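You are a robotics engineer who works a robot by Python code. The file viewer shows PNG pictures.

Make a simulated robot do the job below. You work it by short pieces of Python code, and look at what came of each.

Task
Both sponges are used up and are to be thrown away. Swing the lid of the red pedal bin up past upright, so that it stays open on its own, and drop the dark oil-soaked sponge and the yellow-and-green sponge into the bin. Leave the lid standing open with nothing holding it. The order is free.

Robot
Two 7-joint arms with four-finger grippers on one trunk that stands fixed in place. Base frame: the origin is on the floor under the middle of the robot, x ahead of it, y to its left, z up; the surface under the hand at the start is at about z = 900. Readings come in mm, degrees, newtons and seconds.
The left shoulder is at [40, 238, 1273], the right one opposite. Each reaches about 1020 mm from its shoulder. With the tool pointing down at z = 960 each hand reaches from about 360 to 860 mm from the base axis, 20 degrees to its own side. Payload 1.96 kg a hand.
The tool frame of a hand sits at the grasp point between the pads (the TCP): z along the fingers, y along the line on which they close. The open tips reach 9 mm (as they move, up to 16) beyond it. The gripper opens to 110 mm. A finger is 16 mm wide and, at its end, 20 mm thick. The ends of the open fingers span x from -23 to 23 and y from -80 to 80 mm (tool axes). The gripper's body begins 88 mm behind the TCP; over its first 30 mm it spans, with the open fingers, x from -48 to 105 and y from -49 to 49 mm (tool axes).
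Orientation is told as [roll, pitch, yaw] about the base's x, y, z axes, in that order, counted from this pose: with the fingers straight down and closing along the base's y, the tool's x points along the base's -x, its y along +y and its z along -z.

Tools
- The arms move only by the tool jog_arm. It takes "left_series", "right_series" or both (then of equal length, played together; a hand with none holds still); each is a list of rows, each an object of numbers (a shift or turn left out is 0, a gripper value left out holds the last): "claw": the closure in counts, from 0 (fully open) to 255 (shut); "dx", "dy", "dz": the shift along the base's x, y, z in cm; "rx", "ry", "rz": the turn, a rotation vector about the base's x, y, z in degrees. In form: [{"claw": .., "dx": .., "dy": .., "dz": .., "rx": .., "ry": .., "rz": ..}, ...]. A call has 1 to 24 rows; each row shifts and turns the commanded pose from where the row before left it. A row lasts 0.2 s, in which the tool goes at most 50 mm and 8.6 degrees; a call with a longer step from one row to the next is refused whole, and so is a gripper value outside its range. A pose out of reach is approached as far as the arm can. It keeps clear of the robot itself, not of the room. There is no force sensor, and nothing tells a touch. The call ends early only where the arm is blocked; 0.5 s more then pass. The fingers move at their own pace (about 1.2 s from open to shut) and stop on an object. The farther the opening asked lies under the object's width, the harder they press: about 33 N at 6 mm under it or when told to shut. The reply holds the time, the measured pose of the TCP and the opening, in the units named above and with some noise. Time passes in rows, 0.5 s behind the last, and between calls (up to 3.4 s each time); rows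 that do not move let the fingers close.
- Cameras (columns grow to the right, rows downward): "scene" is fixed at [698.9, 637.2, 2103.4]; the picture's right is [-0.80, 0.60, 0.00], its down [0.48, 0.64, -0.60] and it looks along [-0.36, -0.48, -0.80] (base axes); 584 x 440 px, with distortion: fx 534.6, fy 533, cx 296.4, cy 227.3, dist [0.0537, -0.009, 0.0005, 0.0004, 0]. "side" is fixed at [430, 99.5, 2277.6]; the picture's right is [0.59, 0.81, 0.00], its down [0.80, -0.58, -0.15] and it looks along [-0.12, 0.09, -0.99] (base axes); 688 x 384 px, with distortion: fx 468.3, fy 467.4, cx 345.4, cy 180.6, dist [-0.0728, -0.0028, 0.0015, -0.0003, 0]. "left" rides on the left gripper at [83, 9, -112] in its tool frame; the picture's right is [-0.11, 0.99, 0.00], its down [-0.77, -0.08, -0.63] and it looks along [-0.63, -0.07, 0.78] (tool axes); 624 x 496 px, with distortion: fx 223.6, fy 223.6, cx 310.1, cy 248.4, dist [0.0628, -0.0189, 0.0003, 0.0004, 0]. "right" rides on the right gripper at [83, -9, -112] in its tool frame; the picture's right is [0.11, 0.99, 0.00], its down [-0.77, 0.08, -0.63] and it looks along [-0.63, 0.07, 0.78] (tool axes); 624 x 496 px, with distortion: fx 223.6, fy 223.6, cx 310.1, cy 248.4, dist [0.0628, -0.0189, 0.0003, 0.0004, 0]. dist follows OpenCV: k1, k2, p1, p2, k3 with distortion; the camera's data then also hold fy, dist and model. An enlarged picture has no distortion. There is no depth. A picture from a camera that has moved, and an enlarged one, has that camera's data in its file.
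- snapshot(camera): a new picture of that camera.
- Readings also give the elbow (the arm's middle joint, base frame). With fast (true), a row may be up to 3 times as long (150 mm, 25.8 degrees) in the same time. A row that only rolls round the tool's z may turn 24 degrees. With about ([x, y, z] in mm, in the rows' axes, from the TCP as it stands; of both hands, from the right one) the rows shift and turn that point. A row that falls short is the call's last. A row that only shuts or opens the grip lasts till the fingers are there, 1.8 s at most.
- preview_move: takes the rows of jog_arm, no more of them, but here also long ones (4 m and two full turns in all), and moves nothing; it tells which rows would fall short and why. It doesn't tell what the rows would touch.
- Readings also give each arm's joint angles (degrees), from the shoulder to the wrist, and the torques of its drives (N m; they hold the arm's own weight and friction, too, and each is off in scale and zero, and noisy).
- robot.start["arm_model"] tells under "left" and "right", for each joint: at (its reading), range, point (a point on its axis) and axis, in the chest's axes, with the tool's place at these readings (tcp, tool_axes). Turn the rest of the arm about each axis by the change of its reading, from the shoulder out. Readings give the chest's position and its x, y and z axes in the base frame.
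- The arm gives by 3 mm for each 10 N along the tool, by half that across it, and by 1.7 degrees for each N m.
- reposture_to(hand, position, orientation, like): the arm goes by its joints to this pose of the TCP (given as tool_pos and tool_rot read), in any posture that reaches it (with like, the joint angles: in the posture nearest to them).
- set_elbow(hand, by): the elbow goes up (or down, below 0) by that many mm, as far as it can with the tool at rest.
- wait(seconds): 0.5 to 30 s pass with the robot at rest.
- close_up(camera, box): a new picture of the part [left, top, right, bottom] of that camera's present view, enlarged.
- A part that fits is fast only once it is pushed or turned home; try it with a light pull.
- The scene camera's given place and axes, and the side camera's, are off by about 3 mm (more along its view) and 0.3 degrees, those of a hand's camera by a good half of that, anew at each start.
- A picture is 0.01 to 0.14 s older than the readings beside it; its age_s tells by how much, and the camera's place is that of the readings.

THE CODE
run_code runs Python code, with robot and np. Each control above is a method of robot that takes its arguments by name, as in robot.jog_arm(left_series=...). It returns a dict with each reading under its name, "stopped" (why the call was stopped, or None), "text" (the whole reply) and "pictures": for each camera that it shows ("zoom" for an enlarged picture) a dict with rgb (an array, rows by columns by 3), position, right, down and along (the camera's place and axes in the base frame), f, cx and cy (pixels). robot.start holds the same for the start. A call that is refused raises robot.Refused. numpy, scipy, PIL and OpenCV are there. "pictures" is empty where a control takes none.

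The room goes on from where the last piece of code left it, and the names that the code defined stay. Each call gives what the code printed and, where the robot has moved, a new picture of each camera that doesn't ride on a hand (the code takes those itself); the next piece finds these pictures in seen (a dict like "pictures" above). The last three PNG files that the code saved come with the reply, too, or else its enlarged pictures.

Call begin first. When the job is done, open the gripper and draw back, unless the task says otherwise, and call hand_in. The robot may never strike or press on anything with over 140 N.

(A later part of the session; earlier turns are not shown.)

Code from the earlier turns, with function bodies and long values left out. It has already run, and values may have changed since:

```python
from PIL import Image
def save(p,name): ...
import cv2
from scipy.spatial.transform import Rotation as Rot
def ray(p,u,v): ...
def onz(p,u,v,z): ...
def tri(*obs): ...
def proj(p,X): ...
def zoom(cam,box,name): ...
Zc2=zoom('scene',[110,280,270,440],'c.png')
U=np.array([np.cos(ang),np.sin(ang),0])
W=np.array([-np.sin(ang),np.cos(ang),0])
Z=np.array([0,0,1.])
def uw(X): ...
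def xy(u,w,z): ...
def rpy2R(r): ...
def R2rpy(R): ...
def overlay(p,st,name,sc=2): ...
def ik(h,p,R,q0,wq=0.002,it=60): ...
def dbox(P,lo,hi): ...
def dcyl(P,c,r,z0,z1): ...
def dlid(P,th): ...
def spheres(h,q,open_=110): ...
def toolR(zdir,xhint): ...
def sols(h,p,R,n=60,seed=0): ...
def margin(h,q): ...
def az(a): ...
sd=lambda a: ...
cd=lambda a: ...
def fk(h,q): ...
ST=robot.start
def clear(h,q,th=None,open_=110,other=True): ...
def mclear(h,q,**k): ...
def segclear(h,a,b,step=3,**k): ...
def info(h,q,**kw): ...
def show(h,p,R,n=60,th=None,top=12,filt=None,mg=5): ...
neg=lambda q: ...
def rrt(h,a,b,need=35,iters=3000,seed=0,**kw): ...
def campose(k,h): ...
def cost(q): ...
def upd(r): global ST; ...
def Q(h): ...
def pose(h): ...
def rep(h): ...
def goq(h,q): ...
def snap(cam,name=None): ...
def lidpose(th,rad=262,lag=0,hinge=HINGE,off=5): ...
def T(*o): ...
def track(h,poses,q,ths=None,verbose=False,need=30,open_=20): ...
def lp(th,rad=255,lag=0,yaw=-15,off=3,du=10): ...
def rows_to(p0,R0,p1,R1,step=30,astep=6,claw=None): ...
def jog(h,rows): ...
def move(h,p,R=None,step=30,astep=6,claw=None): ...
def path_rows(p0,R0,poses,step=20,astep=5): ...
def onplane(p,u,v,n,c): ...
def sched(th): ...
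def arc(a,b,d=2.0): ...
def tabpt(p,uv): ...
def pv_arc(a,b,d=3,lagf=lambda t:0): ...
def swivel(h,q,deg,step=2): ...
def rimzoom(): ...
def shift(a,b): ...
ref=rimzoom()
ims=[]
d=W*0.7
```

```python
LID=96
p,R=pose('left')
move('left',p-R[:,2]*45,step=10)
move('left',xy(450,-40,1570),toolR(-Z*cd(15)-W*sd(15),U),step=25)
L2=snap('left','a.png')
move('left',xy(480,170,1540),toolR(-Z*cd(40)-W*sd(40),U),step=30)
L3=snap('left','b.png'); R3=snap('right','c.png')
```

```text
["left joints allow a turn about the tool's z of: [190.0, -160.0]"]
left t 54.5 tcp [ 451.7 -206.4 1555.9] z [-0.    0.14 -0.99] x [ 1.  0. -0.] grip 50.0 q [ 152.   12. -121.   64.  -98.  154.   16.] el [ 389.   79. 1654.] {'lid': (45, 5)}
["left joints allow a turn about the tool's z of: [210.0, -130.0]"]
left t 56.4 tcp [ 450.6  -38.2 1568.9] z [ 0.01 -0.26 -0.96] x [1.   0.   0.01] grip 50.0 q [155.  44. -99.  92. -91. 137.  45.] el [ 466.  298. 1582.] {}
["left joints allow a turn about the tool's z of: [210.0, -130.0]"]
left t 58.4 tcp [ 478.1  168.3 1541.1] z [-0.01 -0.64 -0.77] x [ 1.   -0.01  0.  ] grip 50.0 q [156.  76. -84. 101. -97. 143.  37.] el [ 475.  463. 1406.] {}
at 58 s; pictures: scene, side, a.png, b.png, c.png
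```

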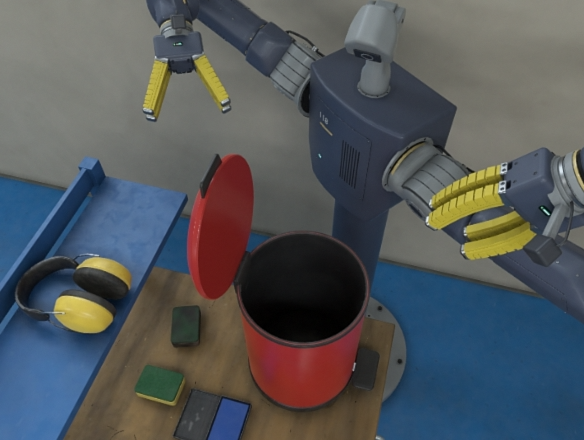

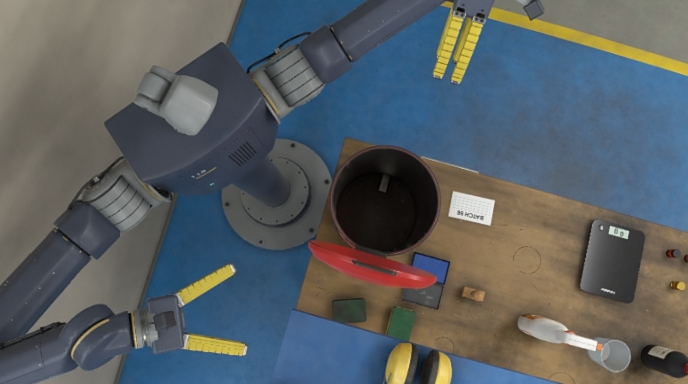

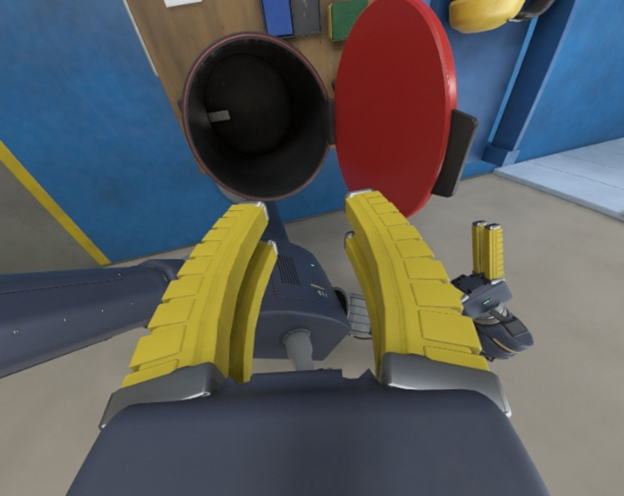

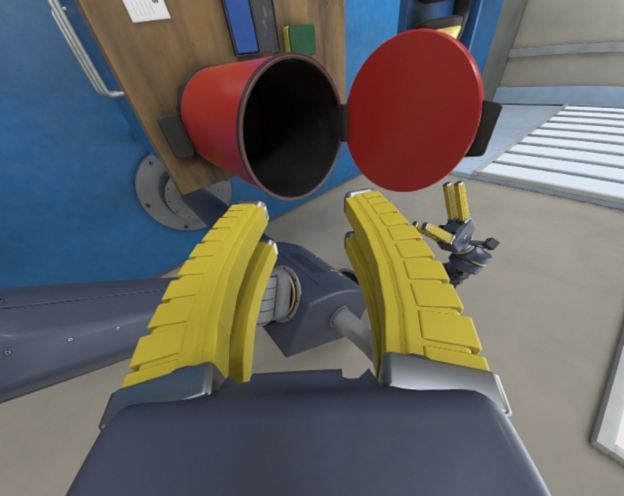

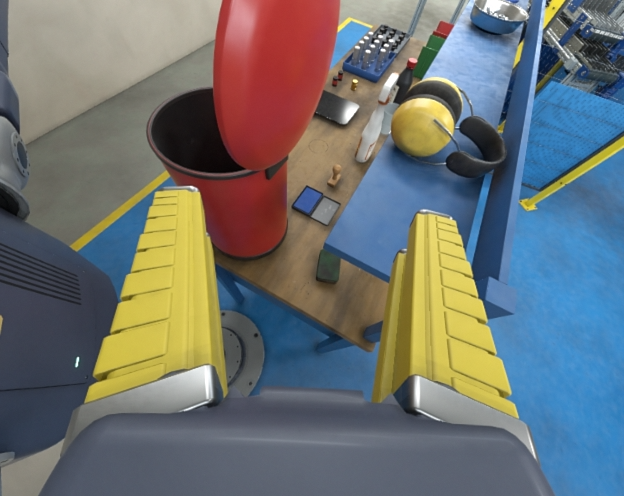

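```python
def scan(h,p,R,q,**kw):
    q,e=ik(h,p,R,q)
    if e>1e-3: print('no ik',e,q.round()); return
    L=swivel(h,q,-160,4)[::-1]+[q]+swivel(h,q,160,4); last=None
    for x in L[::5]:
        if last is not None and np.abs(x-last).max()<3: continue
        last=x; k=fk(h,x)
        if np.linalg.norm(k['tcp']-p)>2: continue
        print('  ',x.round(),round(margin(h,x)),uw(k['pts'][3]).round(),{a:b for a,b in clear(h,x,**kw).items() if b[0]<60})
def wp(wr,z,xh):
    R=toolR(xy(*z),xy(*xh)); return xy(*wr)+228*R[:,2],R
aD=57.5-37.7
WPS=dict(B=wp((150,-470,1420),(0.3,0.3,-0.9),(1,0.4,0)),C=wp((190,-430,1230),(0.35,0.2,-0.9),(1,0.4,0)),D=wp((235,-415,1150),(0.6,0.22,-0.77),(1,0.36,0)))
Rdk=toolR(az(57.5)*sd(38)-Z*cd(38),az(57.5))
WPS['E']=(np.array([565,9,965.]),Rdk); WPS['F']=(np.array([565,9,916.]),Rdk)
q=Q('right')
for n,(p,R) in WPS.items():
    print(n,uw(p).round()); scan('right',p,R,q); q,_=ik('right',p,R,q)
```

```text
B [ 219. -401. 1214.]
   [  69.   42.  -31.  131.  160. -139.  -97.] 4 [ -26. -637. 1175.] {'shelf': (57, 5), 'post': (52, 4)}
   [  73.   46.  -38.  131.  153. -127. -107.] 11 [ -53. -647. 1204.] {'shelf': (57, 5), 'post': (52, 4)}
   [  80.   51.  -48.  131.  148. -116. -116.] 13 [ -80. -654. 1240.] {'shelf': (57, 5), 'post': (52, 4)}
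   [  88.   55.  -59.  131.  144. -106. -124.] 13 [-104. -656. 1279.] {'shelf': (57, 5), 'post': (52, 4)}
   [  98.   57.  -72.  131.  141.  -96. -131.] 13 [-123. -654. 1318.] {'shelf': (57, 5), 'post': (52, 4)}
   [ 108.   58.  -85.  131.  140.  -88. -137.] 13 [-138. -648. 1355.] {'shelf': (57, 5), 'post': (52, 4)}
   [ 119.   58.  -99.  131.  139.  -80. -143.] 13 [-150. -638. 1394.] {'shelf': (57, 5), 'post': (52, 4)}
   [ 129.   57. -112.  131.  140.  -72. -150.] 13 [-158. -624. 1433.] {'shelf': (57, 5), 'post': (52, 4)}
   [ 139.   54. -125.  131.  141.  -64. -158.] 13 [-163. -605. 1475.] {'shelf': (57, 5), 'post': (52, 4)}
   [ 148.   49. -137.  131.  145.  -56. -167.] 5 [-162. -579. 1518.] {'shelf': (57, 5), 'post': (52, 4)}
   [ 151.   47. -142.  131.  147.  -52. -171.] 1 [-160. -565. 1538.] {'shelf': (58, 5), 'post': (51, 4)}
C [ 271. -384. 1022.]
   [  39.   30.  -30.  135.  128. -147. -108.] 9 [ -29. -544.  989.] {'shelf': (37, 4), 'post': (44, 5)}
   [  43.   36.  -36.  135.  120. -133. -116.] 9 [ -44. -571. 1020.] {'shelf': (37, 4), 'post': (44, 5)}
   [  49.   41.  -45.  135.  114. -120. -121.] 9 [ -58. -599. 1060.] {'shelf': (37, 4), 'post': (44, 5)}
   [  57.   46.  -56.  135.  108. -107. -125.] 9 [ -69. -622. 1107.] {'shelf': (37, 4), 'post': (44, 5)}
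   [  66.   49.  -68.  135.  104.  -96. -128.] 9 [ -74. -639. 1156.] {'shelf': (37, 4), 'post': (44, 5)}
   [  76.   51.  -81.  135.  101.  -85. -130.] 9 [ -75. -650. 1204.] {'shelf': (37, 4), 'post': (44, 5)}
   [  87.   51.  -94.  135.   98.  -75. -132.] 9 [ -71. -654. 1252.] {'shelf': (37, 4), 'post': (44, 5)}
   [  97.   50. -107.  135.   94.  -65. -133.] 9 [ -63. -653. 1302.] {'shelf': (37, 4), 'post': (44, 5)}
   [ 107.   47. -120.  135.   91.  -55. -134.] 9 [ -51. -645. 1352.] {'shelf': (37, 4), 'post': (44, 5)}
   [ 116.   42. -132.  135.   86.  -43. -133.] 9 [ -32. -629. 1404.] {'shelf': (37, 4), 'post': (44, 5)}
   [ 124.   36. -143.  135.   80.  -32. -131.] 4 [  -6. -603. 1455.] {'shelf': (37, 4), 'post': (44, 5)}
D [ 372. -365.  975.]
   [  24.   10.  -18.  127.   93. -135. -142.] 17 [  13. -393.  887.] {'shelf': (52, 3), 'post': (49, 3), 'table': (54, 5)}
   [  28.   19.  -26.  127.   89. -121. -142.] 17 [ -13. -453.  913.] {'shelf': (52, 3), 'post': (49, 3), 'table': (54, 5)}
   [  34.   27.  -37.  127.   85. -108. -141.] 17 [ -32. -510.  953.] {'shelf': (52, 3), 'post': (49, 3), 'table': (54, 5)}
   [  41.   34.  -48.  127.   82.  -95. -140.] 17 [ -42. -556. 1001.] {'shelf': (52, 3), 'post': (49, 3), 'table': (54, 5)}
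   [  50.   39.  -60.  127.   79.  -84. -138.] 17 [ -44. -592. 1053.] {'shelf': (52, 3), 'post': (49, 3), 'table': (54, 5)}
   [  60.   43.  -73.  127.   75.  -74. -135.] 17 [ -41. -618. 1106.] {'shelf': (52, 3), 'post': (49, 3), 'table': (54, 5)}
   [  70.   44.  -86.  127.   71.  -64. -132.] 17 [ -32. -634. 1158.] {'shelf': (52, 3), 'post': (49, 3), 'table': (54, 5)}
   [  80.   44.  -99.  127.   66.  -55. -127.] 17 [ -18. -642. 1209.] {'shelf': (52, 3), 'post': (49, 3), 'table': (54, 5)}
   [  90.   42. -112.  127.   60.  -47. -121.] 17 [  -0. -642. 1260.] {'shelf': (52, 3), 'post': (49, 3), 'table': (54, 5)}
   [  98.   38. -123.  127.   52.  -40. -113.] 17 [  20. -634. 1307.] {'shelf': (52, 3), 'post': (49, 3), 'table': (54, 5)}
   [ 105.   34. -132.  127.   42.  -34. -102.] 15 [  42. -621. 1348.] {'shelf': (52, 3), 'post': (49, 3), 'table': (54, 5)}
   [ 110.   30. -139.  127.   30.  -30.  -89.] 8 [  63. -605. 1381.] {'shelf': (52, 3), 'post': (49, 3), 'table': (54, 5)}
   [ 113.   26. -145.  127.   18.  -28.  -75.] 2 [  82. -588. 1407.] {'shelf': (52, 3), 'post': (49, 3), 'table': (54, 5)}
E [ 453. -338.  965.]
   [  27.   -5.  -17.  115.   81. -139. -149.] 18 [  94. -316.  894.] {'shelf': (25, 3), 'post': (44, 3), 'table': (45, 5)}
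   [  31.    6.  -27.  115.   81. -126. -146.] 26 [  69. -389.  908.] {'shelf': (25, 3), 'post': (44, 3), 'table': (45, 5)}
   [  37.   14.  -37.  115.   81. -113. -143.] 29 [  52. -456.  940.] {'shelf': (25, 3), 'post': (44, 3), 'table': (45, 5)}
   [  44.   22.  -49.  115.   79. -101. -141.] 29 [  43. -512.  983.] {'shelf': (25, 3), 'post': (42, 2), 'table': (45, 5)}
   [  52.   27.  -61.  115.   78.  -89. -138.] 29 [  40. -555. 1035.] {'shelf': (25, 3), 'post': (34, 2), 'table': (45, 5)}
   [  61.   31.  -73.  115.   76.  -77. -135.] 29 [  45. -586. 1091.] {'shelf': (25, 3), 'post': (28, 2), 'table': (45, 5)}
   [  71.   32.  -86.  115.   73.  -67. -132.] 29 [  54. -605. 1149.] {'shelf': (25, 3), 'post': (23, 2), 'table': (45, 5)}
   [  81.   32.  -99.  115.   70.  -56. -127.] 29 [  68. -613. 1207.] {'shelf': (25, 3), 'post': (19, 2), 'table': (45, 5)}
   [  90.   30. -111.  115.   65.  -47. -121.] 29 [  86. -609. 1263.] {'shelf': (25, 3), 'post': (16, 2), 'table': (45, 5)}
   [  98.   26. -122.  115.   58.  -37. -113.] 25 [ 106. -596. 1315.] {'shelf': (13, 2), 'post': (15, 2), 'table': (45, 5)}
   [ 105.   22. -131.  115.   48.  -30. -102.] 16 [ 126. -577. 1357.] {'shelf': (1, 2), 'post': (13, 2), 'table': (45, 5)}
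   [ 109.   18. -138.  115.   37.  -25.  -89.] 9 [ 144. -556. 1387.] {'shelf': (-7, 2), 'post': (12, 2), 'table': (45, 5)}
   [ 112.   14. -143.  115.   25.  -23.  -75.] 4 [ 158. -536. 1410.] {'shelf': (-13, 2), 'post': (13, 2), 'table': (45, 5)}
F [ 453. -338.  916.]
   [  22.   -6.  -15.  112.   72. -130. -162.] 10 [  73. -286.  876.] {'post': (44, 3), 'table': (-3, 5)}
   [  26.    4.  -25.  112.   74. -119. -156.] 16 [  47. -362.  886.] {'post': (44, 3), 'table': (-3, 5)}
   [  31.   14.  -36.  112.   74. -107. -151.] 21 [  31. -432.  914.] {'post': (44, 3), 'table': (-3, 5)}
   [  38.   21.  -48.  112.   74.  -96. -147.] 25 [  24. -492.  955.] {'post': (44, 3), 'table': (-3, 5)}
   [  47.   27.  -61.  112.   72.  -85. -143.] 29 [  25. -539. 1005.] {'post': (40, 2), 'table': (-3, 5)}
   [  56.   30.  -73.  112.   71.  -74. -139.] 32 [  33. -573. 1058.] {'post': (32, 2), 'table': (-3, 5)}
   [  66.   32.  -87.  112.   68.  -64. -134.] 32 [  47. -595. 1114.] {'post': (26, 2), 'table': (-3, 5)}
   [  76.   31.  -99.  112.   64.  -54. -129.] 32 [  65. -606. 1169.] {'post': (20, 2), 'table': (-3, 5)}
   [  85.   29. -112.  112.   59.  -45. -121.] 32 [  87. -606. 1223.] {'post': (16, 2), 'table': (-3, 5)}
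   [  92.   26. -122.  112.   52.  -37. -112.] 25 [ 111. -596. 1271.] {'shelf': (48, 2), 'post': (14, 2), 'table': (-3, 5)}
   [  98.   22. -131.  112.   42.  -31. -100.] 16 [ 133. -580. 1311.] {'shelf': (30, 2), 'post': (11, 2), 'table': (-3, 5)}
   [ 103.   18. -138.  112.   31.  -27.  -87.] 9 [ 153. -561. 1341.] {'shelf': (16, 2), 'post': (8, 2), 'table': (-3, 5)}
   [ 106.   14. -143.  112.   19.  -25.  -72.] 4 [ 170. -542. 1364.] {'shelf': (5, 2), 'post': (8, 2), 'table': (-3, 5)}
at 58 s; pictures: none, as the robot has not moved
```

```python
def sim(h,p,R,q=None,open_=None,n=15):
    q=Q(h) if q is None else np.array(q,float); k=fk(h,q); p0,R0=k['tcp'],k['R']; rv=Rot.from_matrix(R@R0.T).as_rotvec(); worst={};mg=99;em=0
    open_=ST[h+'_grip_width'] if open_ is None else open_
    for t in np.linspace(0,1,n+1)[1:]:
        q,e=ik(h,p0+(p-p0)*t,Rot.from_rotvec(rv*t).as_matrix()@R0,q,wq=1e-4); em=max(em,e); mg=min(mg,margin(h,q))
        for a,b in clear(h,q,open_=open_).items(): worst[a]=min(worst.get(a,(999,)),b)
    print('sim tcp',uw(p).round(),'q',q.round(),'mg',round(mg),'err',round(em,3),'el',uw(fk(h,q)['pts'][3]).round(),{a:b for a,b in worst.items() if b[0]<70}); return q
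WB=wp((130,-480,1420),(0.25,0.3,-0.92),(1,0.3,0)); WC=wp((160,-450,1220),(0.25,0.25,-0.93),(1,0.35,0)); WD=wp((215,-400,1165),(0.42,0.15,-0.9),(1,0.36,0))
q=sim('right',*wp((100,-470,1500),(0.4,0.4,-0.8),(1,0.4,0))); q=sim('right',*WB,q=q); q=sim('right',*WC,q=q); q=sim('right',*WD,q=q)
q=sim('right',*WB); q=sim('right',*WC,q=q)
```

```text
sim tcp [ 193. -377. 1314.] q [ 137.   62. -105.  130.  154.  -74. -149.] mg 7 err 0.0 el [-209. -612. 1441.] {}
sim tcp [ 187. -412. 1210.] q [ 131.   60. -114.  132.  144.  -77. -145.] mg 10 err 0.0 el [-184. -623. 1426.] {'post': (59, 4)}
sim tcp [ 217. -393. 1007.] q [ 106.   53. -120.  136.  100.  -59. -138.] mg 7 err 0.0 el [ -96. -652. 1334.] {'shelf': (32, 4), 'post': (56, 4)}
sim tcp [ 310. -366.  961.] q [  94.   41. -116.  132.   74.  -59. -120.] mg 8 err 0.0 el [  -0. -642. 1284.] {'shelf': (58, 3), 'post': (48, 5), 'table': (43, 5)}
sim tcp [ 187. -412. 1210.] q [ 132.   60. -115.  132.  144.  -77. -146.] mg 7 err 0.0 el [-184. -622. 1429.] {'shelf': (69, 5), 'post': (59, 4)}
sim tcp [ 217. -393. 1007.] q [ 106.   53. -121.  136.  100.  -58. -138.] mg 7 err 0.0 el [ -94. -651. 1337.] {'shelf': (32, 4), 'post': (56, 4)}
at 58 s; pictures: none, as the robot has not moved
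```

```python
move('right',*wp((100,-480,1500),(0.35,0.35,-0.85),(1,0.4,0)),step=25,astep=5)
move('right',*wp((125,-485,1400),(0.2,0.28,-0.94),(1,0.3,0)),step=25,astep=5)
upd(robot.set_elbow(hand='right',by=-100)); rep('right')
R4=snap('right','a.png')
WC=wp((160,-455,1200),(0.2,0.25,-0.94),(1,0.35,0)); q=sim('right',*WC)
```

```text
["right joints allow a turn about the tool's z of: [340.0, -60.0]"]
right t 60.5 tcp [ 179.8 -396.4 1303.5] z [ 0.36  0.36 -0.86] x [0.86 0.23 0.45] grip 110.2 q [ 138.   62. -107.  129.  155.  -80. -149.] el [-218. -612. 1442.] {}
["right joints allow a turn about the tool's z of: [330.0, -30.0]"]
right t 62.0 tcp [ 173.7 -423.1 1186.7] z [ 0.2   0.28 -0.94] x [0.94 0.22 0.26] grip 110.2 q [ 129.   61. -114.  133.  142.  -80. -145.] el [-188. -626. 1414.] {}
right t 63.6 tcp [ 174.  -422.8 1186.4] z [ 0.2   0.28 -0.94] x [0.94 0.22 0.26] grip 110.2 q [ 100.   62.  -78.  133.  145. -100. -129.] el [-163. -652. 1320.] {}
sim tcp [ 206. -398.  984.] q [  74.   57.  -84.  135.  108.  -86. -133.] mg 7 err 0.0 el [-124. -651. 1200.] {'shelf': (42, 4), 'post': (56, 4)}
at 64 s; pictures: scene, side, a.png
```

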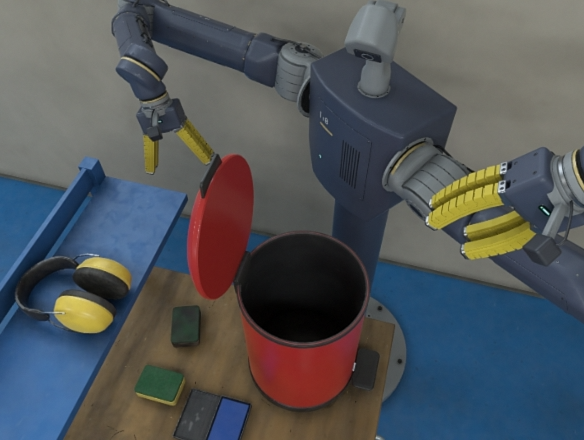

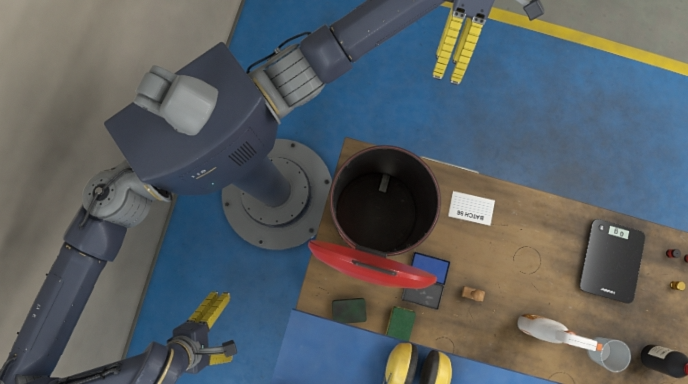

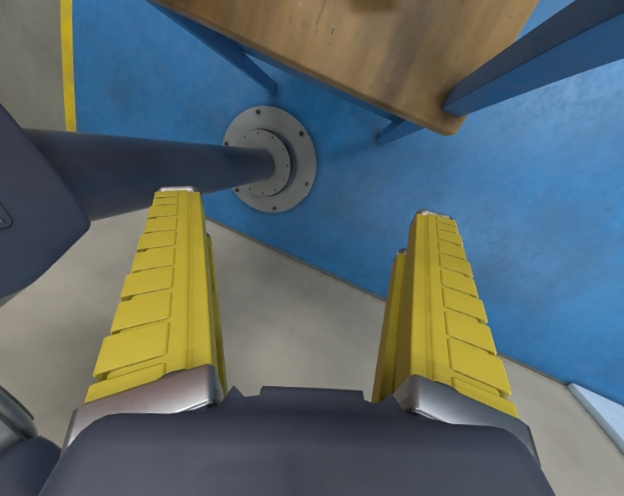

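```python
move('right',*WC,step=25,astep=5)
WV=wp((110,-470,1085),(0.72,0.35,-0.6),(0.3,-1,0))
WV0=wp((140,-460,1130),(0.4,0.25,-0.88),(1,-0.4,0))
q=sim('right',*WV0); q=sim('right',*WV,q=q)
```

```text
["right joints allow a turn about the tool's z of: [310.0, -40.0]"]
right t 65.8 tcp [ 206.7 -397.1  984.1] z [ 0.2   0.25 -0.95] x [0.92 0.27 0.27] grip 110.2 q [  72.   57.  -82.  135.  108.  -87. -134.] el [-126. -648. 1197.] {'post': (57, 4)}
sim tcp [ 231. -403.  929.] q [ 60.  59. -80. 134.  86. -72. -98.] mg 9 err 0.0 el [-155. -637. 1149.] {'post': (35, 4), 'table': (56, 5)}
sim tcp [ 274. -390.  948.] q [ 43.  61. -68. 132.  67. -43. -68.] mg 11 err 0.0 el [-203. -613. 1103.] {'post': (33, 4), 'table': (46, 5)}
at 66 s; pictures: scene, side
```

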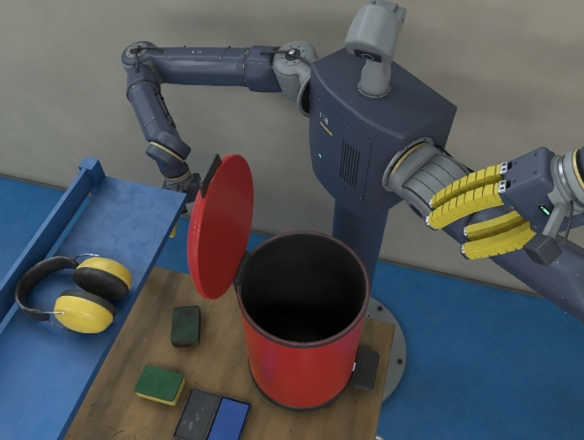

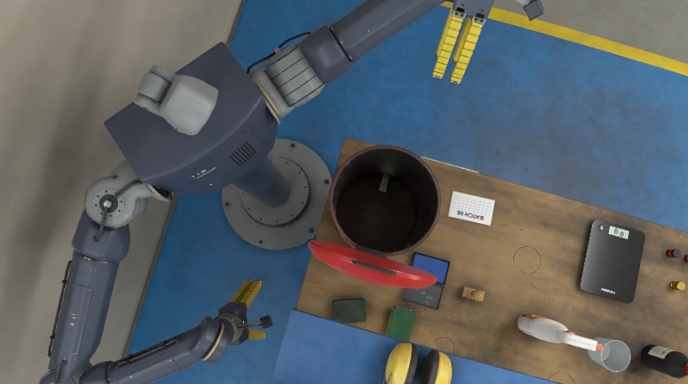

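```python
WV0=wp((180,-385,1160),(0.4,0.15,-0.88),(1,-0.2,0))
WV=wp((160,-375,1110),(0.76,0.1,-0.58),(0.4,-1,-0.1))
q=sim('right',*WV0); q=sim('right',*WV,q=q)
move('right',*WV0,step=25,astep=5); move('right',*WV,step=25,astep=5)
R5=snap('right','a.png')
```

```text
sim tcp [ 273. -350.  955.] q [ 66.  47. -83. 138.  82. -86. -88.] mg 6 err 0.0 el [ -58. -634. 1143.] {'post': (52, 4), 'table': (39, 5)}
sim tcp [ 340. -351.  972.] q [ 42.  44. -64. 138.  48. -74. -34.] mg 6 err 0.0 el [-102. -586. 1032.] {'post': (36, 4), 'table': (6, 5)}
["right joints allow a turn about the tool's z of: [260.0, -80.0]"]
right t 67.8 tcp [ 270.8 -351.6  953.3] z [ 0.41  0.15 -0.9 ] x [ 0.89 -0.27  0.36] grip 110.2 q [ 66.  47. -83. 138.  82. -86. -88.] el [ -62. -634. 1143.] {'post': (57, 4), 'table': (39, 5)}
["right joints allow a turn about the tool's z of: [240.0, -210.0]"]
right t 71.0 tcp [ 341.5 -351.1  973.1] z [ 0.79  0.11 -0.6 ] x [ 0.18 -0.98  0.06] grip 110.2 q [ 43.  44. -65. 138.  48. -74. -34.] el [-100. -587. 1034.] {'post': (40, 4), 'table': (6, 5)}
at 71 s; pictures: scene, side, a.png
```

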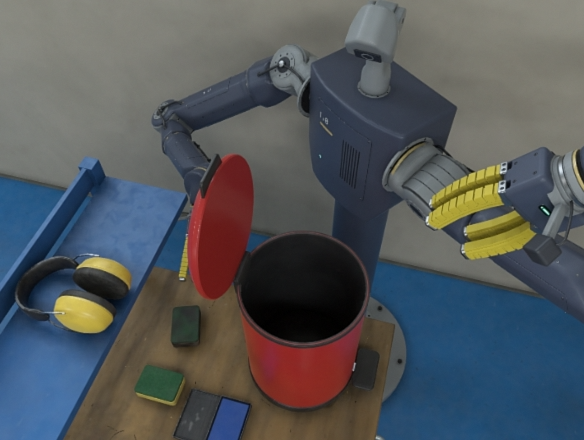

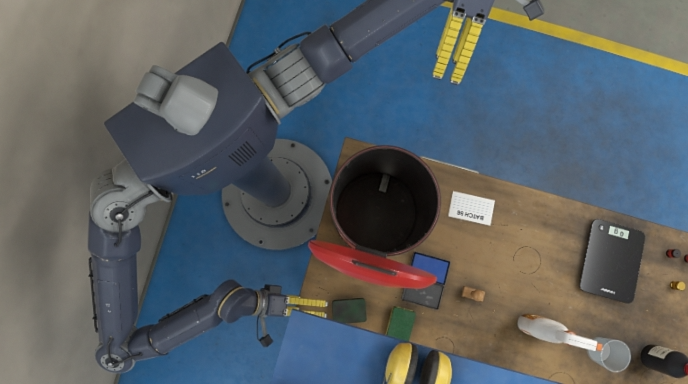

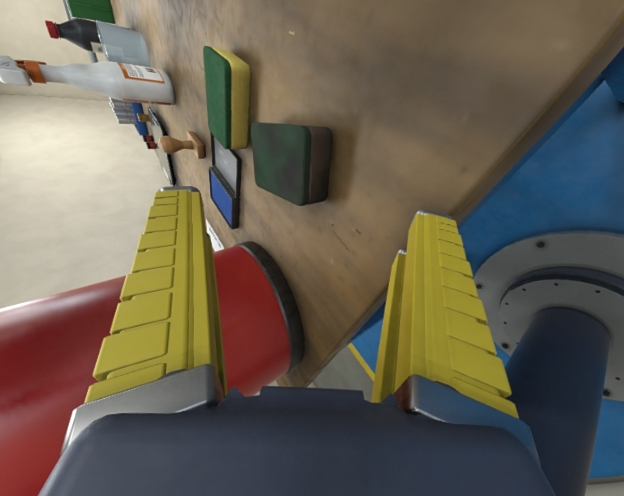

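```python
def simc(h,p,R,q=None,open_=None,n=15):
    q=Q(h) if q is None else np.array(q,float); k=fk(h,q); p0,R0=k['tcp'],k['R']; rv=Rot.from_matrix(R@R0.T).as_rotvec(); worst={};mg=99;em=0
    open_=ST[h+'_grip_width'] if open_ is None else open_
    for t in np.linspace(0,1,n+1)[1:]:
        q,e=ik(h,p0+(p-p0)*t,Rot.from_rotvec(rv*t).as_matrix()@R0,q,wq=1e-4); em=max(em,e); mg=min(mg,margin(h,q))
        for a,b in clear(h,q,open_=open_).items(): worst[a]=min(worst.get(a,(999,)),b)
    return q,worst,em
def safe(h,p,R=None,need=22,table=10,**kw):
    R=pose(h)[1] if R is None else R
    q,w,e=simc(h,np.array(p,float),R)
    bad={a:b for a,b in w.items() if b[0]<(table if (a=='table' and b[1]==5) else need)}
    if bad or e>2e-3: raise RuntimeError(f'not safe {bad} {e} {q.round()}')
    r=move(h,p,R,**{'step':22,'astep':5,**kw})
    if r is None or r.get('stopped'): raise RuntimeError('move failed')
R5a=R5
safe('right',*wp((150,-380,1090),(0.97,0.1,-0.15),(0.1,-1,0)),table=5)
R6=snap('right','a.png')
```

```text
["right joints allow a turn about the tool's z of: [250.0, -230.0]"]
right t 72.5 tcp [ 372.6 -357.4 1055.6] z [ 0.98  0.1  -0.16] x [ 0.1  -0.99  0.  ] grip 110.2 q [ 30.  42. -52. 137.  21. -49. -35.] el [-133. -547.  984.] {'post': (36, 4)}
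at 73 s; pictures: scene, side, a.png
```

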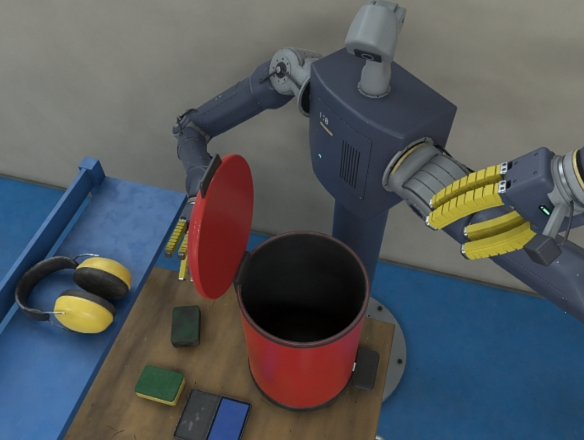

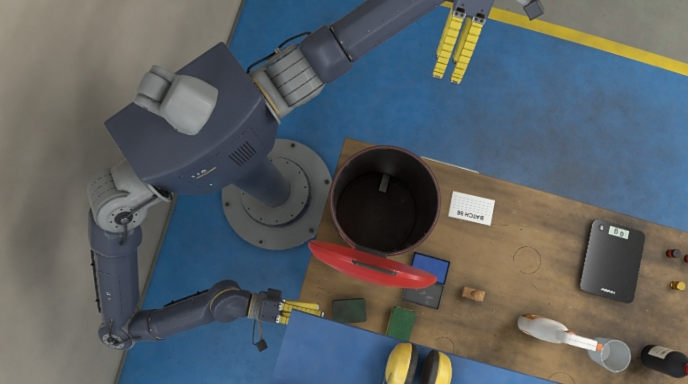

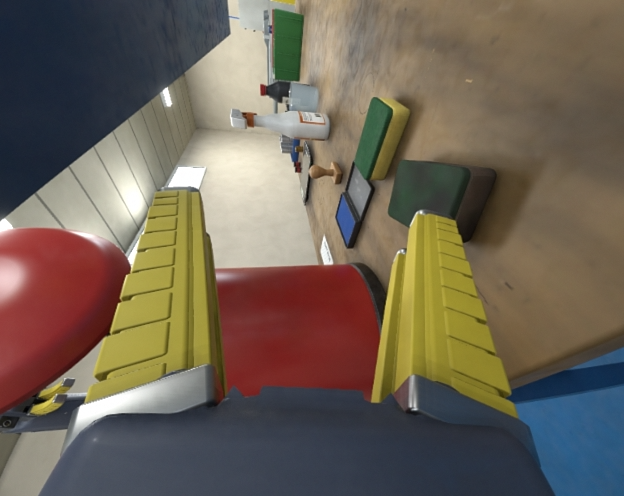

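```python
print('shelf lower edge',[uw(onplane(R6,*uv,W,-330)).round() for uv in [(0,218),(120,122),(230,35)]])
for nm,p,uvs in [('R5 dark',R5a,[(251,123),(256,184),(306,206),(309,126)]),('R5 yel',R5a,[(204,45),(209,128),(225,150),(230,60)])]:
    print(nm,[uw(onz(p,*uv,928)).round() for uv in uvs])
print('dark (scene)',[uw(onz(Zc2,*uv,928)).round() for uv in [(243,74),(318,70),(316,170),(238,177)]])
print('yel (scene)',[uw(onz(Zc2,*uv,928)).round() for uv in [(172,233),(277,263),(245,339),(137,306)]])
TD=25
Rdk=toolR(az(57.5)*sd(TD)-Z*cd(TD),az(57.5)); cD=np.array([565,9,0.])
q=sim('right',*wp((180,-385,1135),(0.65,0.15,-0.72),(1,-0.1,0)))
q=sim('right',cD+Z*950-az(57.5)*130+W*20,Rdk,q=q)
q=sim('right',cD+Z*946-az(57.5)*65,Rdk,q=q)
```

```text
shelf lower edge [array([ 422., -330., 1254.]), array([ 611., -330., 1254.]), array([1910., -330., 1238.])]
R5 dark [array([ 516., -348.,  928.]), array([ 493., -288.,  928.]), array([ 399., -324.,  928.]), array([ 421., -384.,  928.])]
R5 yel [array([ 646., -381.,  928.]), array([ 647., -286.,  928.]), array([ 587., -282.,  928.]), array([ 570., -386.,  928.])]
dark (scene) [array([ 417., -388.,  928.]), array([ 395., -325.,  928.]), array([ 485., -291.,  928.]), array([ 508., -352.,  928.])]
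yel (scene) [array([ 569., -385.,  928.]), array([ 570., -291.,  928.]), array([ 634., -291.,  928.]), array([ 633., -385.,  928.])]
sim tcp [ 331. -350.  968.] q [ 70.  47. -93. 136.  55. -66. -88.] mg 7 err 0.0 el [ -54. -638. 1159.] {'post': (21, 4), 'table': (29, 5)}
sim tcp [ 330. -362.  950.] q [  85.   41. -104.  128.   79.  -68. -124.] mg 8 err 0.0 el [   6. -638. 1231.] {'shelf': (45, 3), 'post': (55, 4), 'table': (29, 5)}
sim tcp [ 391. -360.  946.] q [  85.   34. -103.  118.   83.  -66. -128.] mg 17 err 0.0 el [  54. -622. 1230.] {'shelf': (19, 3), 'post': (29, 2), 'table': (29, 5)}
at 73 s; pictures: none, as the robot has not moved
```

```python
safe('right',*wp((175,-362,1125),(0.75,0.15,-0.6),(0.8,-0.6,0)))
safe('right',cD+Z*952-az(57.5)*130+W*25,Rdk)
upd(robot.set_elbow(hand='right',by=float(1010-ST['right_elbow'][2]))); rep('right')
safe('right',cD+Z*944-az(57.5)*65,Rdk,need=18)
R7=snap('right','a.png')
```

```text
["right joints allow a turn about the tool's z of: [260.0, -190.0]"]
right t 74.8 tcp [ 351.  -326.5  984.4] z [ 0.78  0.15 -0.61] x [ 0.46 -0.8   0.39] grip 110.2 q [ 53.  43. -75. 138.  48. -72. -54.] el [ -66. -605. 1071.] {'post': (50, 4), 'table': (20, 5)}
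["right joints allow a turn about the tool's z of: [290.0, -50.0]"]
right t 78.1 tcp [ 330.5 -354.8  952.6] z [ 0.39  0.14 -0.91] x [0.86 0.31 0.42] grip 110.2 q [  79.   40.  -96.  128.   82.  -76. -123.] el [   4. -636. 1197.] {'shelf': (41, 3), 'table': (34, 5)}
right t 80.0 tcp [ 330.4 -355.   952.8] z [ 0.39  0.14 -0.91] x [0.86 0.31 0.42] grip 110.2 q [  44.   32.  -51.  128.   95. -118. -124.] el [ -18. -553. 1003.] {'shelf': (41, 3), 'table': (35, 5)}
["right joints allow a turn about the tool's z of: [300.0, -40.0]"]
right t 81.1 tcp [ 393.1 -363.3  943.9] z [ 0.4   0.14 -0.91] x [0.85 0.31 0.42] grip 110.2 q [  46.   26.  -51.  118.   92. -115. -131.] el [  24. -534. 1004.] {'shelf': (21, 3), 'post': (34, 3), 'table': (26, 5)}
at 81 s; pictures: scene, side, a.png
```

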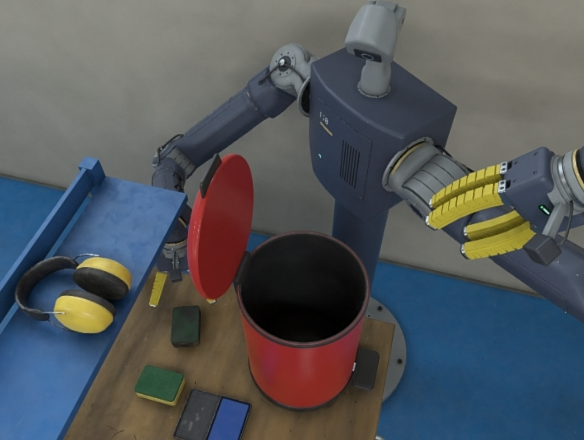

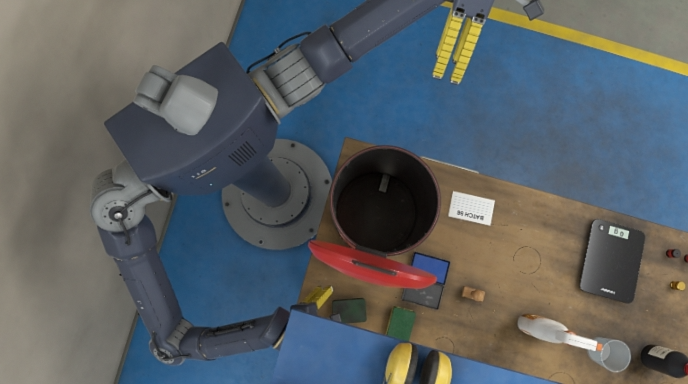

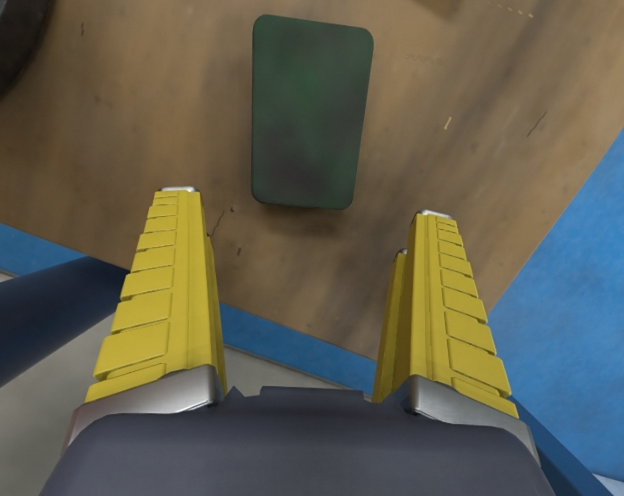

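```python
P=np.array([onz(R7,*uv,928) for uv in [(253,12),(376,28),(351,210),(251,203)]]); print(uw(P).round(1))
c=P.mean(0); la=(P[0]+P[1]-P[2]-P[3])/2; print(c.round(1),uw(c).round(1),np.linalg.norm(la),np.degrees(np.arctan2(la[1],la[0])),np.linalg.norm(P[0]-P[1]),np.linalg.norm(P[2]-P[3]))
cD=np.array([c[0],c[1],0]); 
if np.linalg.norm(cD-[565,9,0])<10:
    safe('right',cD+Z*934-az(57.5)*25,Rdk,need=18,step=12)
    safe('right',cD+Z*923-az(57.5)*2,Rdk,need=18,table=2,step=8)
R8=snap('right','a.png')
```

```text
[[ 488.3 -285.8  928. ]
 [ 511.9 -347.8  928. ]
 [ 420.  -381.7  928. ]
 [ 396.1 -319.9  928. ]]
[563.4  13.6 928. ] [ 454.1 -333.8  928. ] 98.07235723070427 57.96525511684971 66.37468359213985 66.29425008787058
["right joints allow a turn about the tool's z of: [300.0, -40.0]"]
right t 82.4 tcp [ 430.  -342.2  933.5] z [ 0.4   0.14 -0.91] x [0.85 0.31 0.42] grip 110.2 q [  46.   20.  -52.  112.   88. -115. -132.] el [  59. -512.  996.] {'shelf': (30, 3), 'post': (40, 2), 'table': (15, 5)}
["right joints allow a turn about the tool's z of: [310.0, -40.0]"]
right t 83.6 tcp [ 452.4 -333.   922.8] z [ 0.4   0.15 -0.91] x [0.85 0.3  0.42] grip 110.2 q [  45.   17.  -52.  108.   86. -114. -134.] el [  73. -493.  985.] {'shelf': (42, 3), 'post': (40, 2), 'table': (4, 5)}
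at 84 s; pictures: scene, side, a.png
```

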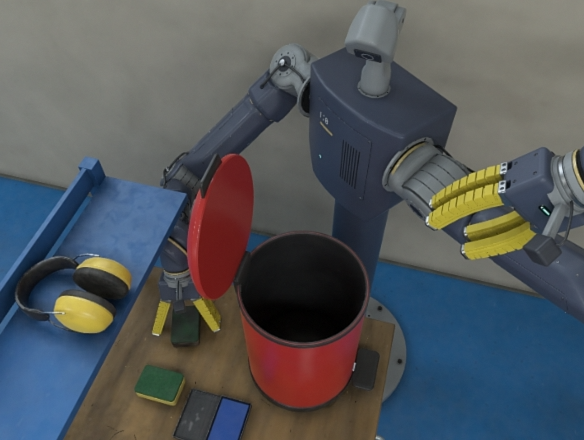

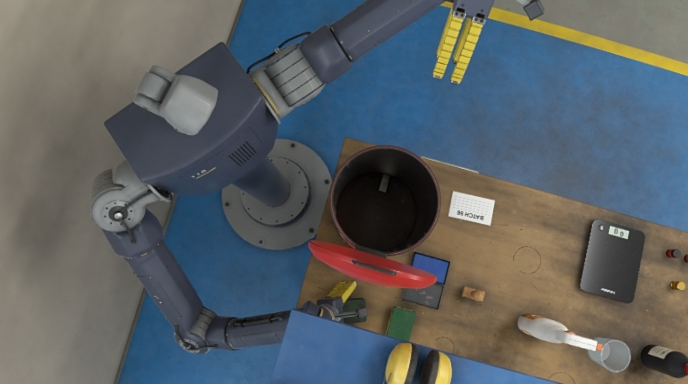

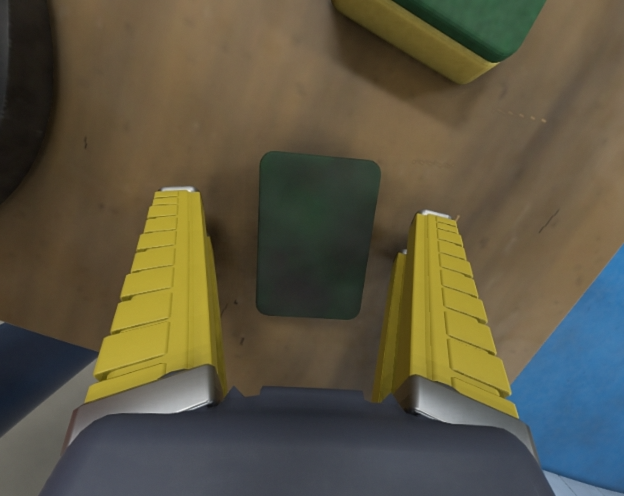

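```python
P=np.array([onz(R8,*uv,928) for uv in [(260,150),(383,161),(360,320),(255,315)]]); c=P.mean(0); p,R=pose('right'); print(uw(c).round(1),((c-p)@R).round(1))
dy=float((c-p)@R[:,1])
move('right',np.r_[(p+R[:,1]*dy)[:2],925],Rdk,step=4)
jog('right',[dict(claw=c_) for c_ in (40,70,95,110,124)]+[dict(claw=124)]*2)
R9=snap('right','a.png')
```

```text
[ 451.8 -335.2  928. ] [ 1.   1.8 -5.3]
["right joints allow a turn about the tool's z of: [310.0, -40.0]"]
right t 84.2 tcp [ 452.5 -333.9  925.1] z [ 0.41  0.14 -0.9 ] x [0.85 0.31 0.43] grip 110.2 q [  45.   18.  -52.  109.   85. -114. -134.] el [  74. -494.  987.] {'shelf': (40, 3), 'post': (40, 2), 'table': (7, 5)}
["right joints allow a turn about the tool's z of: [310.0, -40.0]"]
right t 86.7 tcp [ 452.4 -334.   925.2] z [ 0.41  0.14 -0.9 ] x [0.85 0.31 0.43] grip 55.1 q [  45.   18.  -52.  109.   85. -114. -134.] el [  74. -494.  987.] {'shelf': (40, 3), 'post': (40, 2), 'table': (7, 5)}
at 87 s; pictures: scene, side, a.png
```

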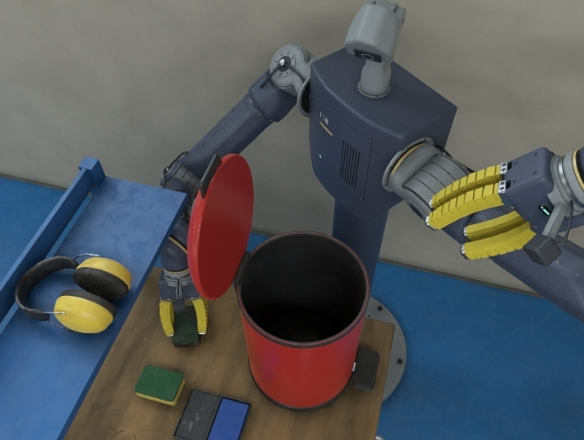

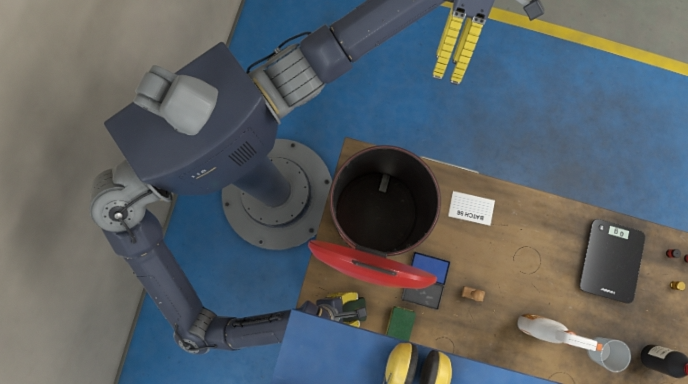

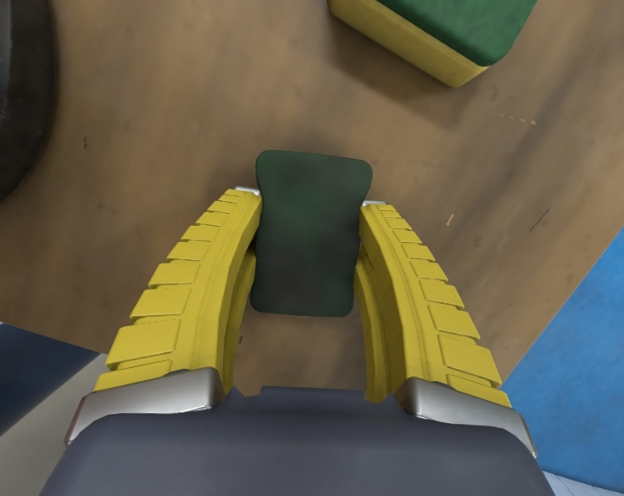

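```python
_sph0=spheres; HELD={'right':True,'left':False}
def spheres(h,q,open_=110):
    S=_sph0(h,q,open_)
    if HELD[h]:
        k=fk(h,q); S=np.r_[S,[(*(k['tcp']+k['R']@np.array([x*cd(25)-10*sd(25),y,x*sd(25)+10*cd(25)])),17,5) for x in (-35,0,35) for y in (-19,19)]]
    return S
p,R=pose('right')
move('right',p+Z*14,step=5)
R10=snap('right','a.png')
q=sim('right',xy(390,-352,942),Rdk); q=sim('right',xy(320,-355,957),Rdk,q=q)
UP=[wp((165,-450,1200),(0.2,0.25,-0.94),(1,0.35,0)),wp((130,-480,1400),(0.2,0.28,-0.94),(1,0.3,0)),wp((140,-380,1540),(0.35,0.35,-0.85),(1,0.3,0)),wp((170,-190,1530),(0.55,0.3,-0.78),(1,0.2,0)),wp((275,-80,1480),(0.72,0.15,-0.68),(1,0.1,0))]
Rdrop=toolR(xy(0.7,0.15,-0.7),U); DROP=(xy(448,-42,1272),Rdrop)
for w_ in UP+[DROP]: q=sim('right',*w_,q=q)
```

```text
["right joints allow a turn about the tool's z of: [300.0, -40.0]"]
right t 87.8 tcp [ 452.  -334.3  937.6] z [ 0.41  0.14 -0.9 ] x [0.85 0.31 0.43] grip 55.1 q [  47.   18.  -52.  109.   87. -115. -133.] el [  79. -499.  994.] {'shelf': (26, 3), 'post': (37, 2), 'table': (10, 5)}
sim tcp [ 390. -352.  942.] q [  45.   25.  -52.  119.   91. -116. -129.] mg 25 err 0.0 el [  26. -532.  997.] {'shelf': (22, 3), 'post': (38, 2), 'table': (10, 5)}
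sim tcp [ 320. -355.  957.] q [  44.   33.  -51.  130.   95. -117. -124.] mg 14 err 0.0 el [ -27. -560. 1010.] {'shelf': (23, 3), 'post': (47, 3), 'table': (15, 5)}
sim tcp [ 211. -393.  984.] q [  48.   49.  -50.  135.  117. -115. -123.] mg 9 err 0.0 el [-114. -612. 1079.] {'shelf': (49, 3), 'post': (57, 4), 'table': (31, 5)}
sim tcp [ 176. -416. 1186.] q [  79.   56.  -50.  133.  152. -119. -112.] mg 7 err 0.0 el [-121. -655. 1241.] {'shelf': (39, 4), 'post': (57, 4)}
sim tcp [ 221. -299. 1343.] q [ 100.   40.  -49.  130.  156. -109.  -95.] mg 8 err 0.0 el [  -4. -634. 1357.] {'shelf': (57, 5), 'post': (65, 4)}
sim tcp [ 295. -122. 1352.] q [111.  14. -57. 133. 127. -99. -66.] mg 10 err 0.0 el [ 153. -524. 1443.] {'lid': (-7, 5)}
sim tcp [ 439.  -46. 1325.] q [ 109.   -3.  -69.  120.  103. -104.  -61.] mg 11 err 0.0 el [ 248. -420. 1426.] {'post': (61, 0), 'bin': (33, 5), 'lid': (3, 5)}
sim tcp [ 448.  -42. 1272.] q [ 104.   -5.  -74.  121.   98. -103.  -52.] mg 18 err 0.0 el [ 262. -418. 1390.] {'shelf': (66, 1), 'post': (35, 0), 'bin': (-17, 5), 'lid': (-13, 2)}
at 88 s; pictures: scene, side, a.png
```

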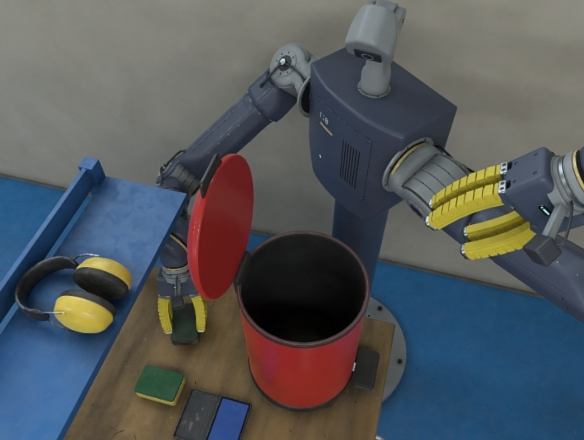

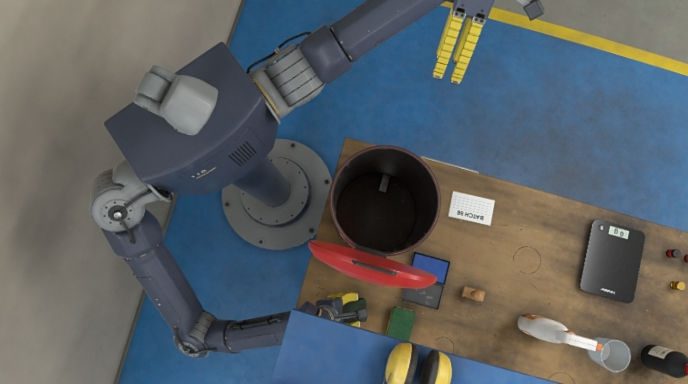

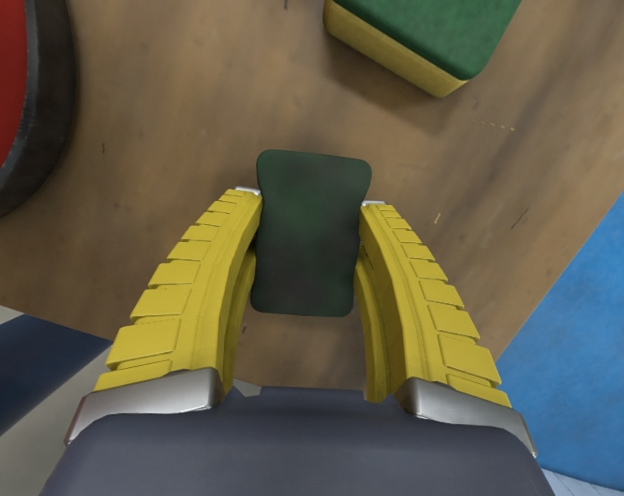

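```python
def dring(P,c,r0,r1,z0,z1):
    r=np.linalg.norm(P[:,:2]-c,axis=1); a=np.maximum(np.maximum(r-r1,r0-r),0); b=np.maximum(np.maximum(z0-P[:,2],P[:,2]-z1),0); return np.hypot(a,b)
_cl0=clear
def clear(h,q,th=None,open_=110,other=True):
    o=_cl0(h,q,th,open_,other); S=spheres(h,q,open_); d=dring(uw(S[:,:3]),np.array([451,-46]),112,130,900,1248)-S[:,3]; i=d.argmin(); o['bin']=(int(d[i]),int(S[i,4])); return o
def elbow_to(h,q,z):
    k=fk(h,q); L=swivel(h,q,400*np.sign(z-k['pts'][3][2]),3)
    return min(L,key=lambda x:abs(fk(h,x)['pts'][3][2]-z))
q=Q('right')
OUT=[(xy(390,-352,942),Rdk),(xy(320,-355,957),Rdk),wp((165,-450,1200),(0.2,0.25,-0.94),(1,0.35,0))]
for w_ in OUT: q=sim('right',*w_,q=q)
q=elbow_to('right',q,1230); info('right',q)
UP=[wp((130,-480,1400),(0.2,0.28,-0.94),(1,0.3,0)),wp((150,-390,1570),(0.2,0.25,-0.95),(1,0.3,0))]
for w_ in UP: q=sim('right',*w_,q=q)
q=elbow_to('right',q,1560); info('right',q)
OVER=[wp((165,-170,1600),(0.25,0.25,-0.93),(1,0.3,0)),wp((215,-50,1570),(0.45,0.15,-0.88),(1,0.2,0)),wp((322,-50,1515),(0.55,0.06,-0.83),(1,0.1,0))]
Rdrop=toolR(xy(0.55,0.06,-0.83),xy(1,0.1,0)); DROP=(xy(450,-38,1255),Rdrop)
for w_ in OVER+[DROP]: q=sim('right',*w_,q=q)
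info('right',q,open_=90)
```

```text
sim tcp [ 390. -352.  942.] q [  45.   25.  -52.  119.   91. -116. -129.] mg 25 err 0.0 el [  26. -532.  997.] {'shelf': (22, 3), 'post': (38, 2), 'table': (10, 5)}
sim tcp [ 320. -355.  957.] q [  44.   33.  -51.  130.   95. -117. -124.] mg 14 err 0.0 el [ -27. -560. 1010.] {'shelf': (23, 3), 'post': (47, 3), 'table': (15, 5)}
sim tcp [ 211. -393.  984.] q [  48.   49.  -50.  135.  117. -115. -123.] mg 9 err 0.0 el [-114. -612. 1079.] {'shelf': (49, 3), 'post': (57, 4), 'table': (31, 5)}
[  82.   56.  -94.  135.  105.  -80. -134.] tcp [ 211. -393.  984.] z [ 0.2   0.25 -0.95] x [0.92 0.27 0.27] el [-111. -655. 1231.] wr [ 165. -450. 1200.] {'post': (57, 4), 'table': (65, 5)}
sim tcp [ 176. -416. 1186.] q [ 108.   62.  -88.  133.  144.  -94. -132.] mg 7 err 0.0 el [-167. -647. 1346.] {'shelf': (39, 4), 'post': (57, 4)}
sim tcp [ 195. -333. 1354.] q [ 131.   48.  -87.  124.  163.  -99. -121.] mg 1 err 0.048 el [-108. -603. 1484.] {'shelf': (65, 4), 'post': (65, 4)}
[ 151.   45. -114.  124.  163.  -83. -141.] tcp [ 205. -345. 1353.] z [ 0.24  0.2  -0.95] x [0.93 0.24 0.28] el [-156. -549. 1559.] wr [ 150. -390. 1570.] {}
sim tcp [ 222. -113. 1387.] q [ 150.   22.  -91.  125.  163.  -69. -117.] mg 1 err 0.004 el [ -33. -450. 1638.] {'lid': (52, 5), 'trunk': (60, 5)}
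sim tcp [ 318.  -16. 1369.] q [ 158.    4.  -96.  117.  145.  -53. -106.] mg 2 err 0.0 el [  23. -314. 1682.] {'lid': (62, 5), 'trunk': (58, 4)}
sim tcp [ 448.  -36. 1325.] q [ 154.   -7. -108.  107.  130.  -45. -103.] mg 12 err 0.0 el [  97. -268. 1659.] {'bin': (64, 5), 'trunk': (62, 4)}
sim tcp [ 450.  -38. 1255.] q [ 154.  -12. -114.  113.  117.  -33.  -95.] mg 11 err 0.0 el [ 118. -236. 1650.] {'bin': (48, 5), 'lid': (61, 3), 'trunk': (57, 0)}
[ 154.  -12. -114.  113.  117.  -33.  -95.] tcp [ 450.  -38. 1255.] z [ 0.55  0.06 -0.83] x [0.83 0.08 0.55] el [ 118. -236. 1650.] wr [ 324.  -52. 1445.] {'bin': (32, 5), 'lid': (51, 5), 'trunk': (57, 0)}
at 88 s; pictures: none, as the robot has not moved
```

```python
q=np.array([82,56,-94,135,105,-80,-134.]);q,_=ik('right',*OUT[-1],q)
UP=[wp((130,-480,1400),(0.2,0.28,-0.94),(1,0.3,0)),wp((130,-430,1520),(0.42,0.25,-0.87),(1,0.3,0)),wp((135,-300,1590),(0.45,0.15,-0.88),(1,0.2,0))]
for w_ in UP: q=sim('right',*w_,q=q)
q=elbow_to('right',q,1590); info('right',q)
OVER=[wp((150,-150,1600),(0.42,0.15,-0.89),(1,0.2,0)),wp((215,-50,1570),(0.5,0.12,-0.86),(1,0.2,0)),wp((322,-50,1515),(0.55,0.06,-0.83),(1,0.1,0))]
for w_ in OVER+[DROP]: q=sim('right',*w_,q=q)
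```

```text
sim tcp [ 176. -416. 1186.] q [ 108.   62.  -88.  133.  143.  -94. -132.] mg 7 err 0.0 el [-167. -647. 1346.] {'shelf': (39, 4), 'post': (57, 4)}
sim tcp [ 226. -373. 1321.] q [ 120.   55.  -80.  129.  146.  -90. -126.] mg 11 err 0.0 el [-130. -632. 1417.] {'shelf': (48, 5), 'post': (63, 4)}
sim tcp [ 238. -266. 1389.] q [ 134.   40.  -81.  128.  148.  -88. -106.] mg 14 err 0.0 el [ -69. -572. 1529.] {'shelf': (55, 5), 'lid': (43, 5)}
[ 151.   39. -102.  128.  150.  -71. -123.] tcp [ 238. -266. 1389.] z [ 0.45  0.15 -0.88] x [0.87 0.14 0.47] el [-127. -524. 1588.] wr [ 135. -300. 1590.] {'lid': (43, 5)}
sim tcp [ 246. -116. 1396.] q [ 158.   21.  -96.  126.  154.  -62. -112.] mg 10 err 0.0 el [ -64. -413. 1665.] {'lid': (25, 5), 'trunk': (54, 3)}
sim tcp [ 329.  -23. 1374.] q [ 160.    4.  -98.  117.  143.  -51. -107.] mg 10 err 0.0 el [  13. -304. 1688.] {'lid': (47, 5), 'trunk': (49, 3)}
sim tcp [ 448.  -36. 1325.] q [ 154.   -7. -108.  107.  131.  -45. -104.] mg 10 err 0.0 el [  95. -265. 1660.] {'bin': (66, 5), 'trunk': (63, 2)}
sim tcp [ 450.  -38. 1255.] q [ 155.  -13. -115.  113.  118.  -32.  -96.] mg 10 err 0.0 el [ 115. -232. 1652.] {'bin': (48, 5), 'lid': (61, 3), 'trunk': (57, 0)}
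at 88 s; pictures: none, as the robot has not moved
```

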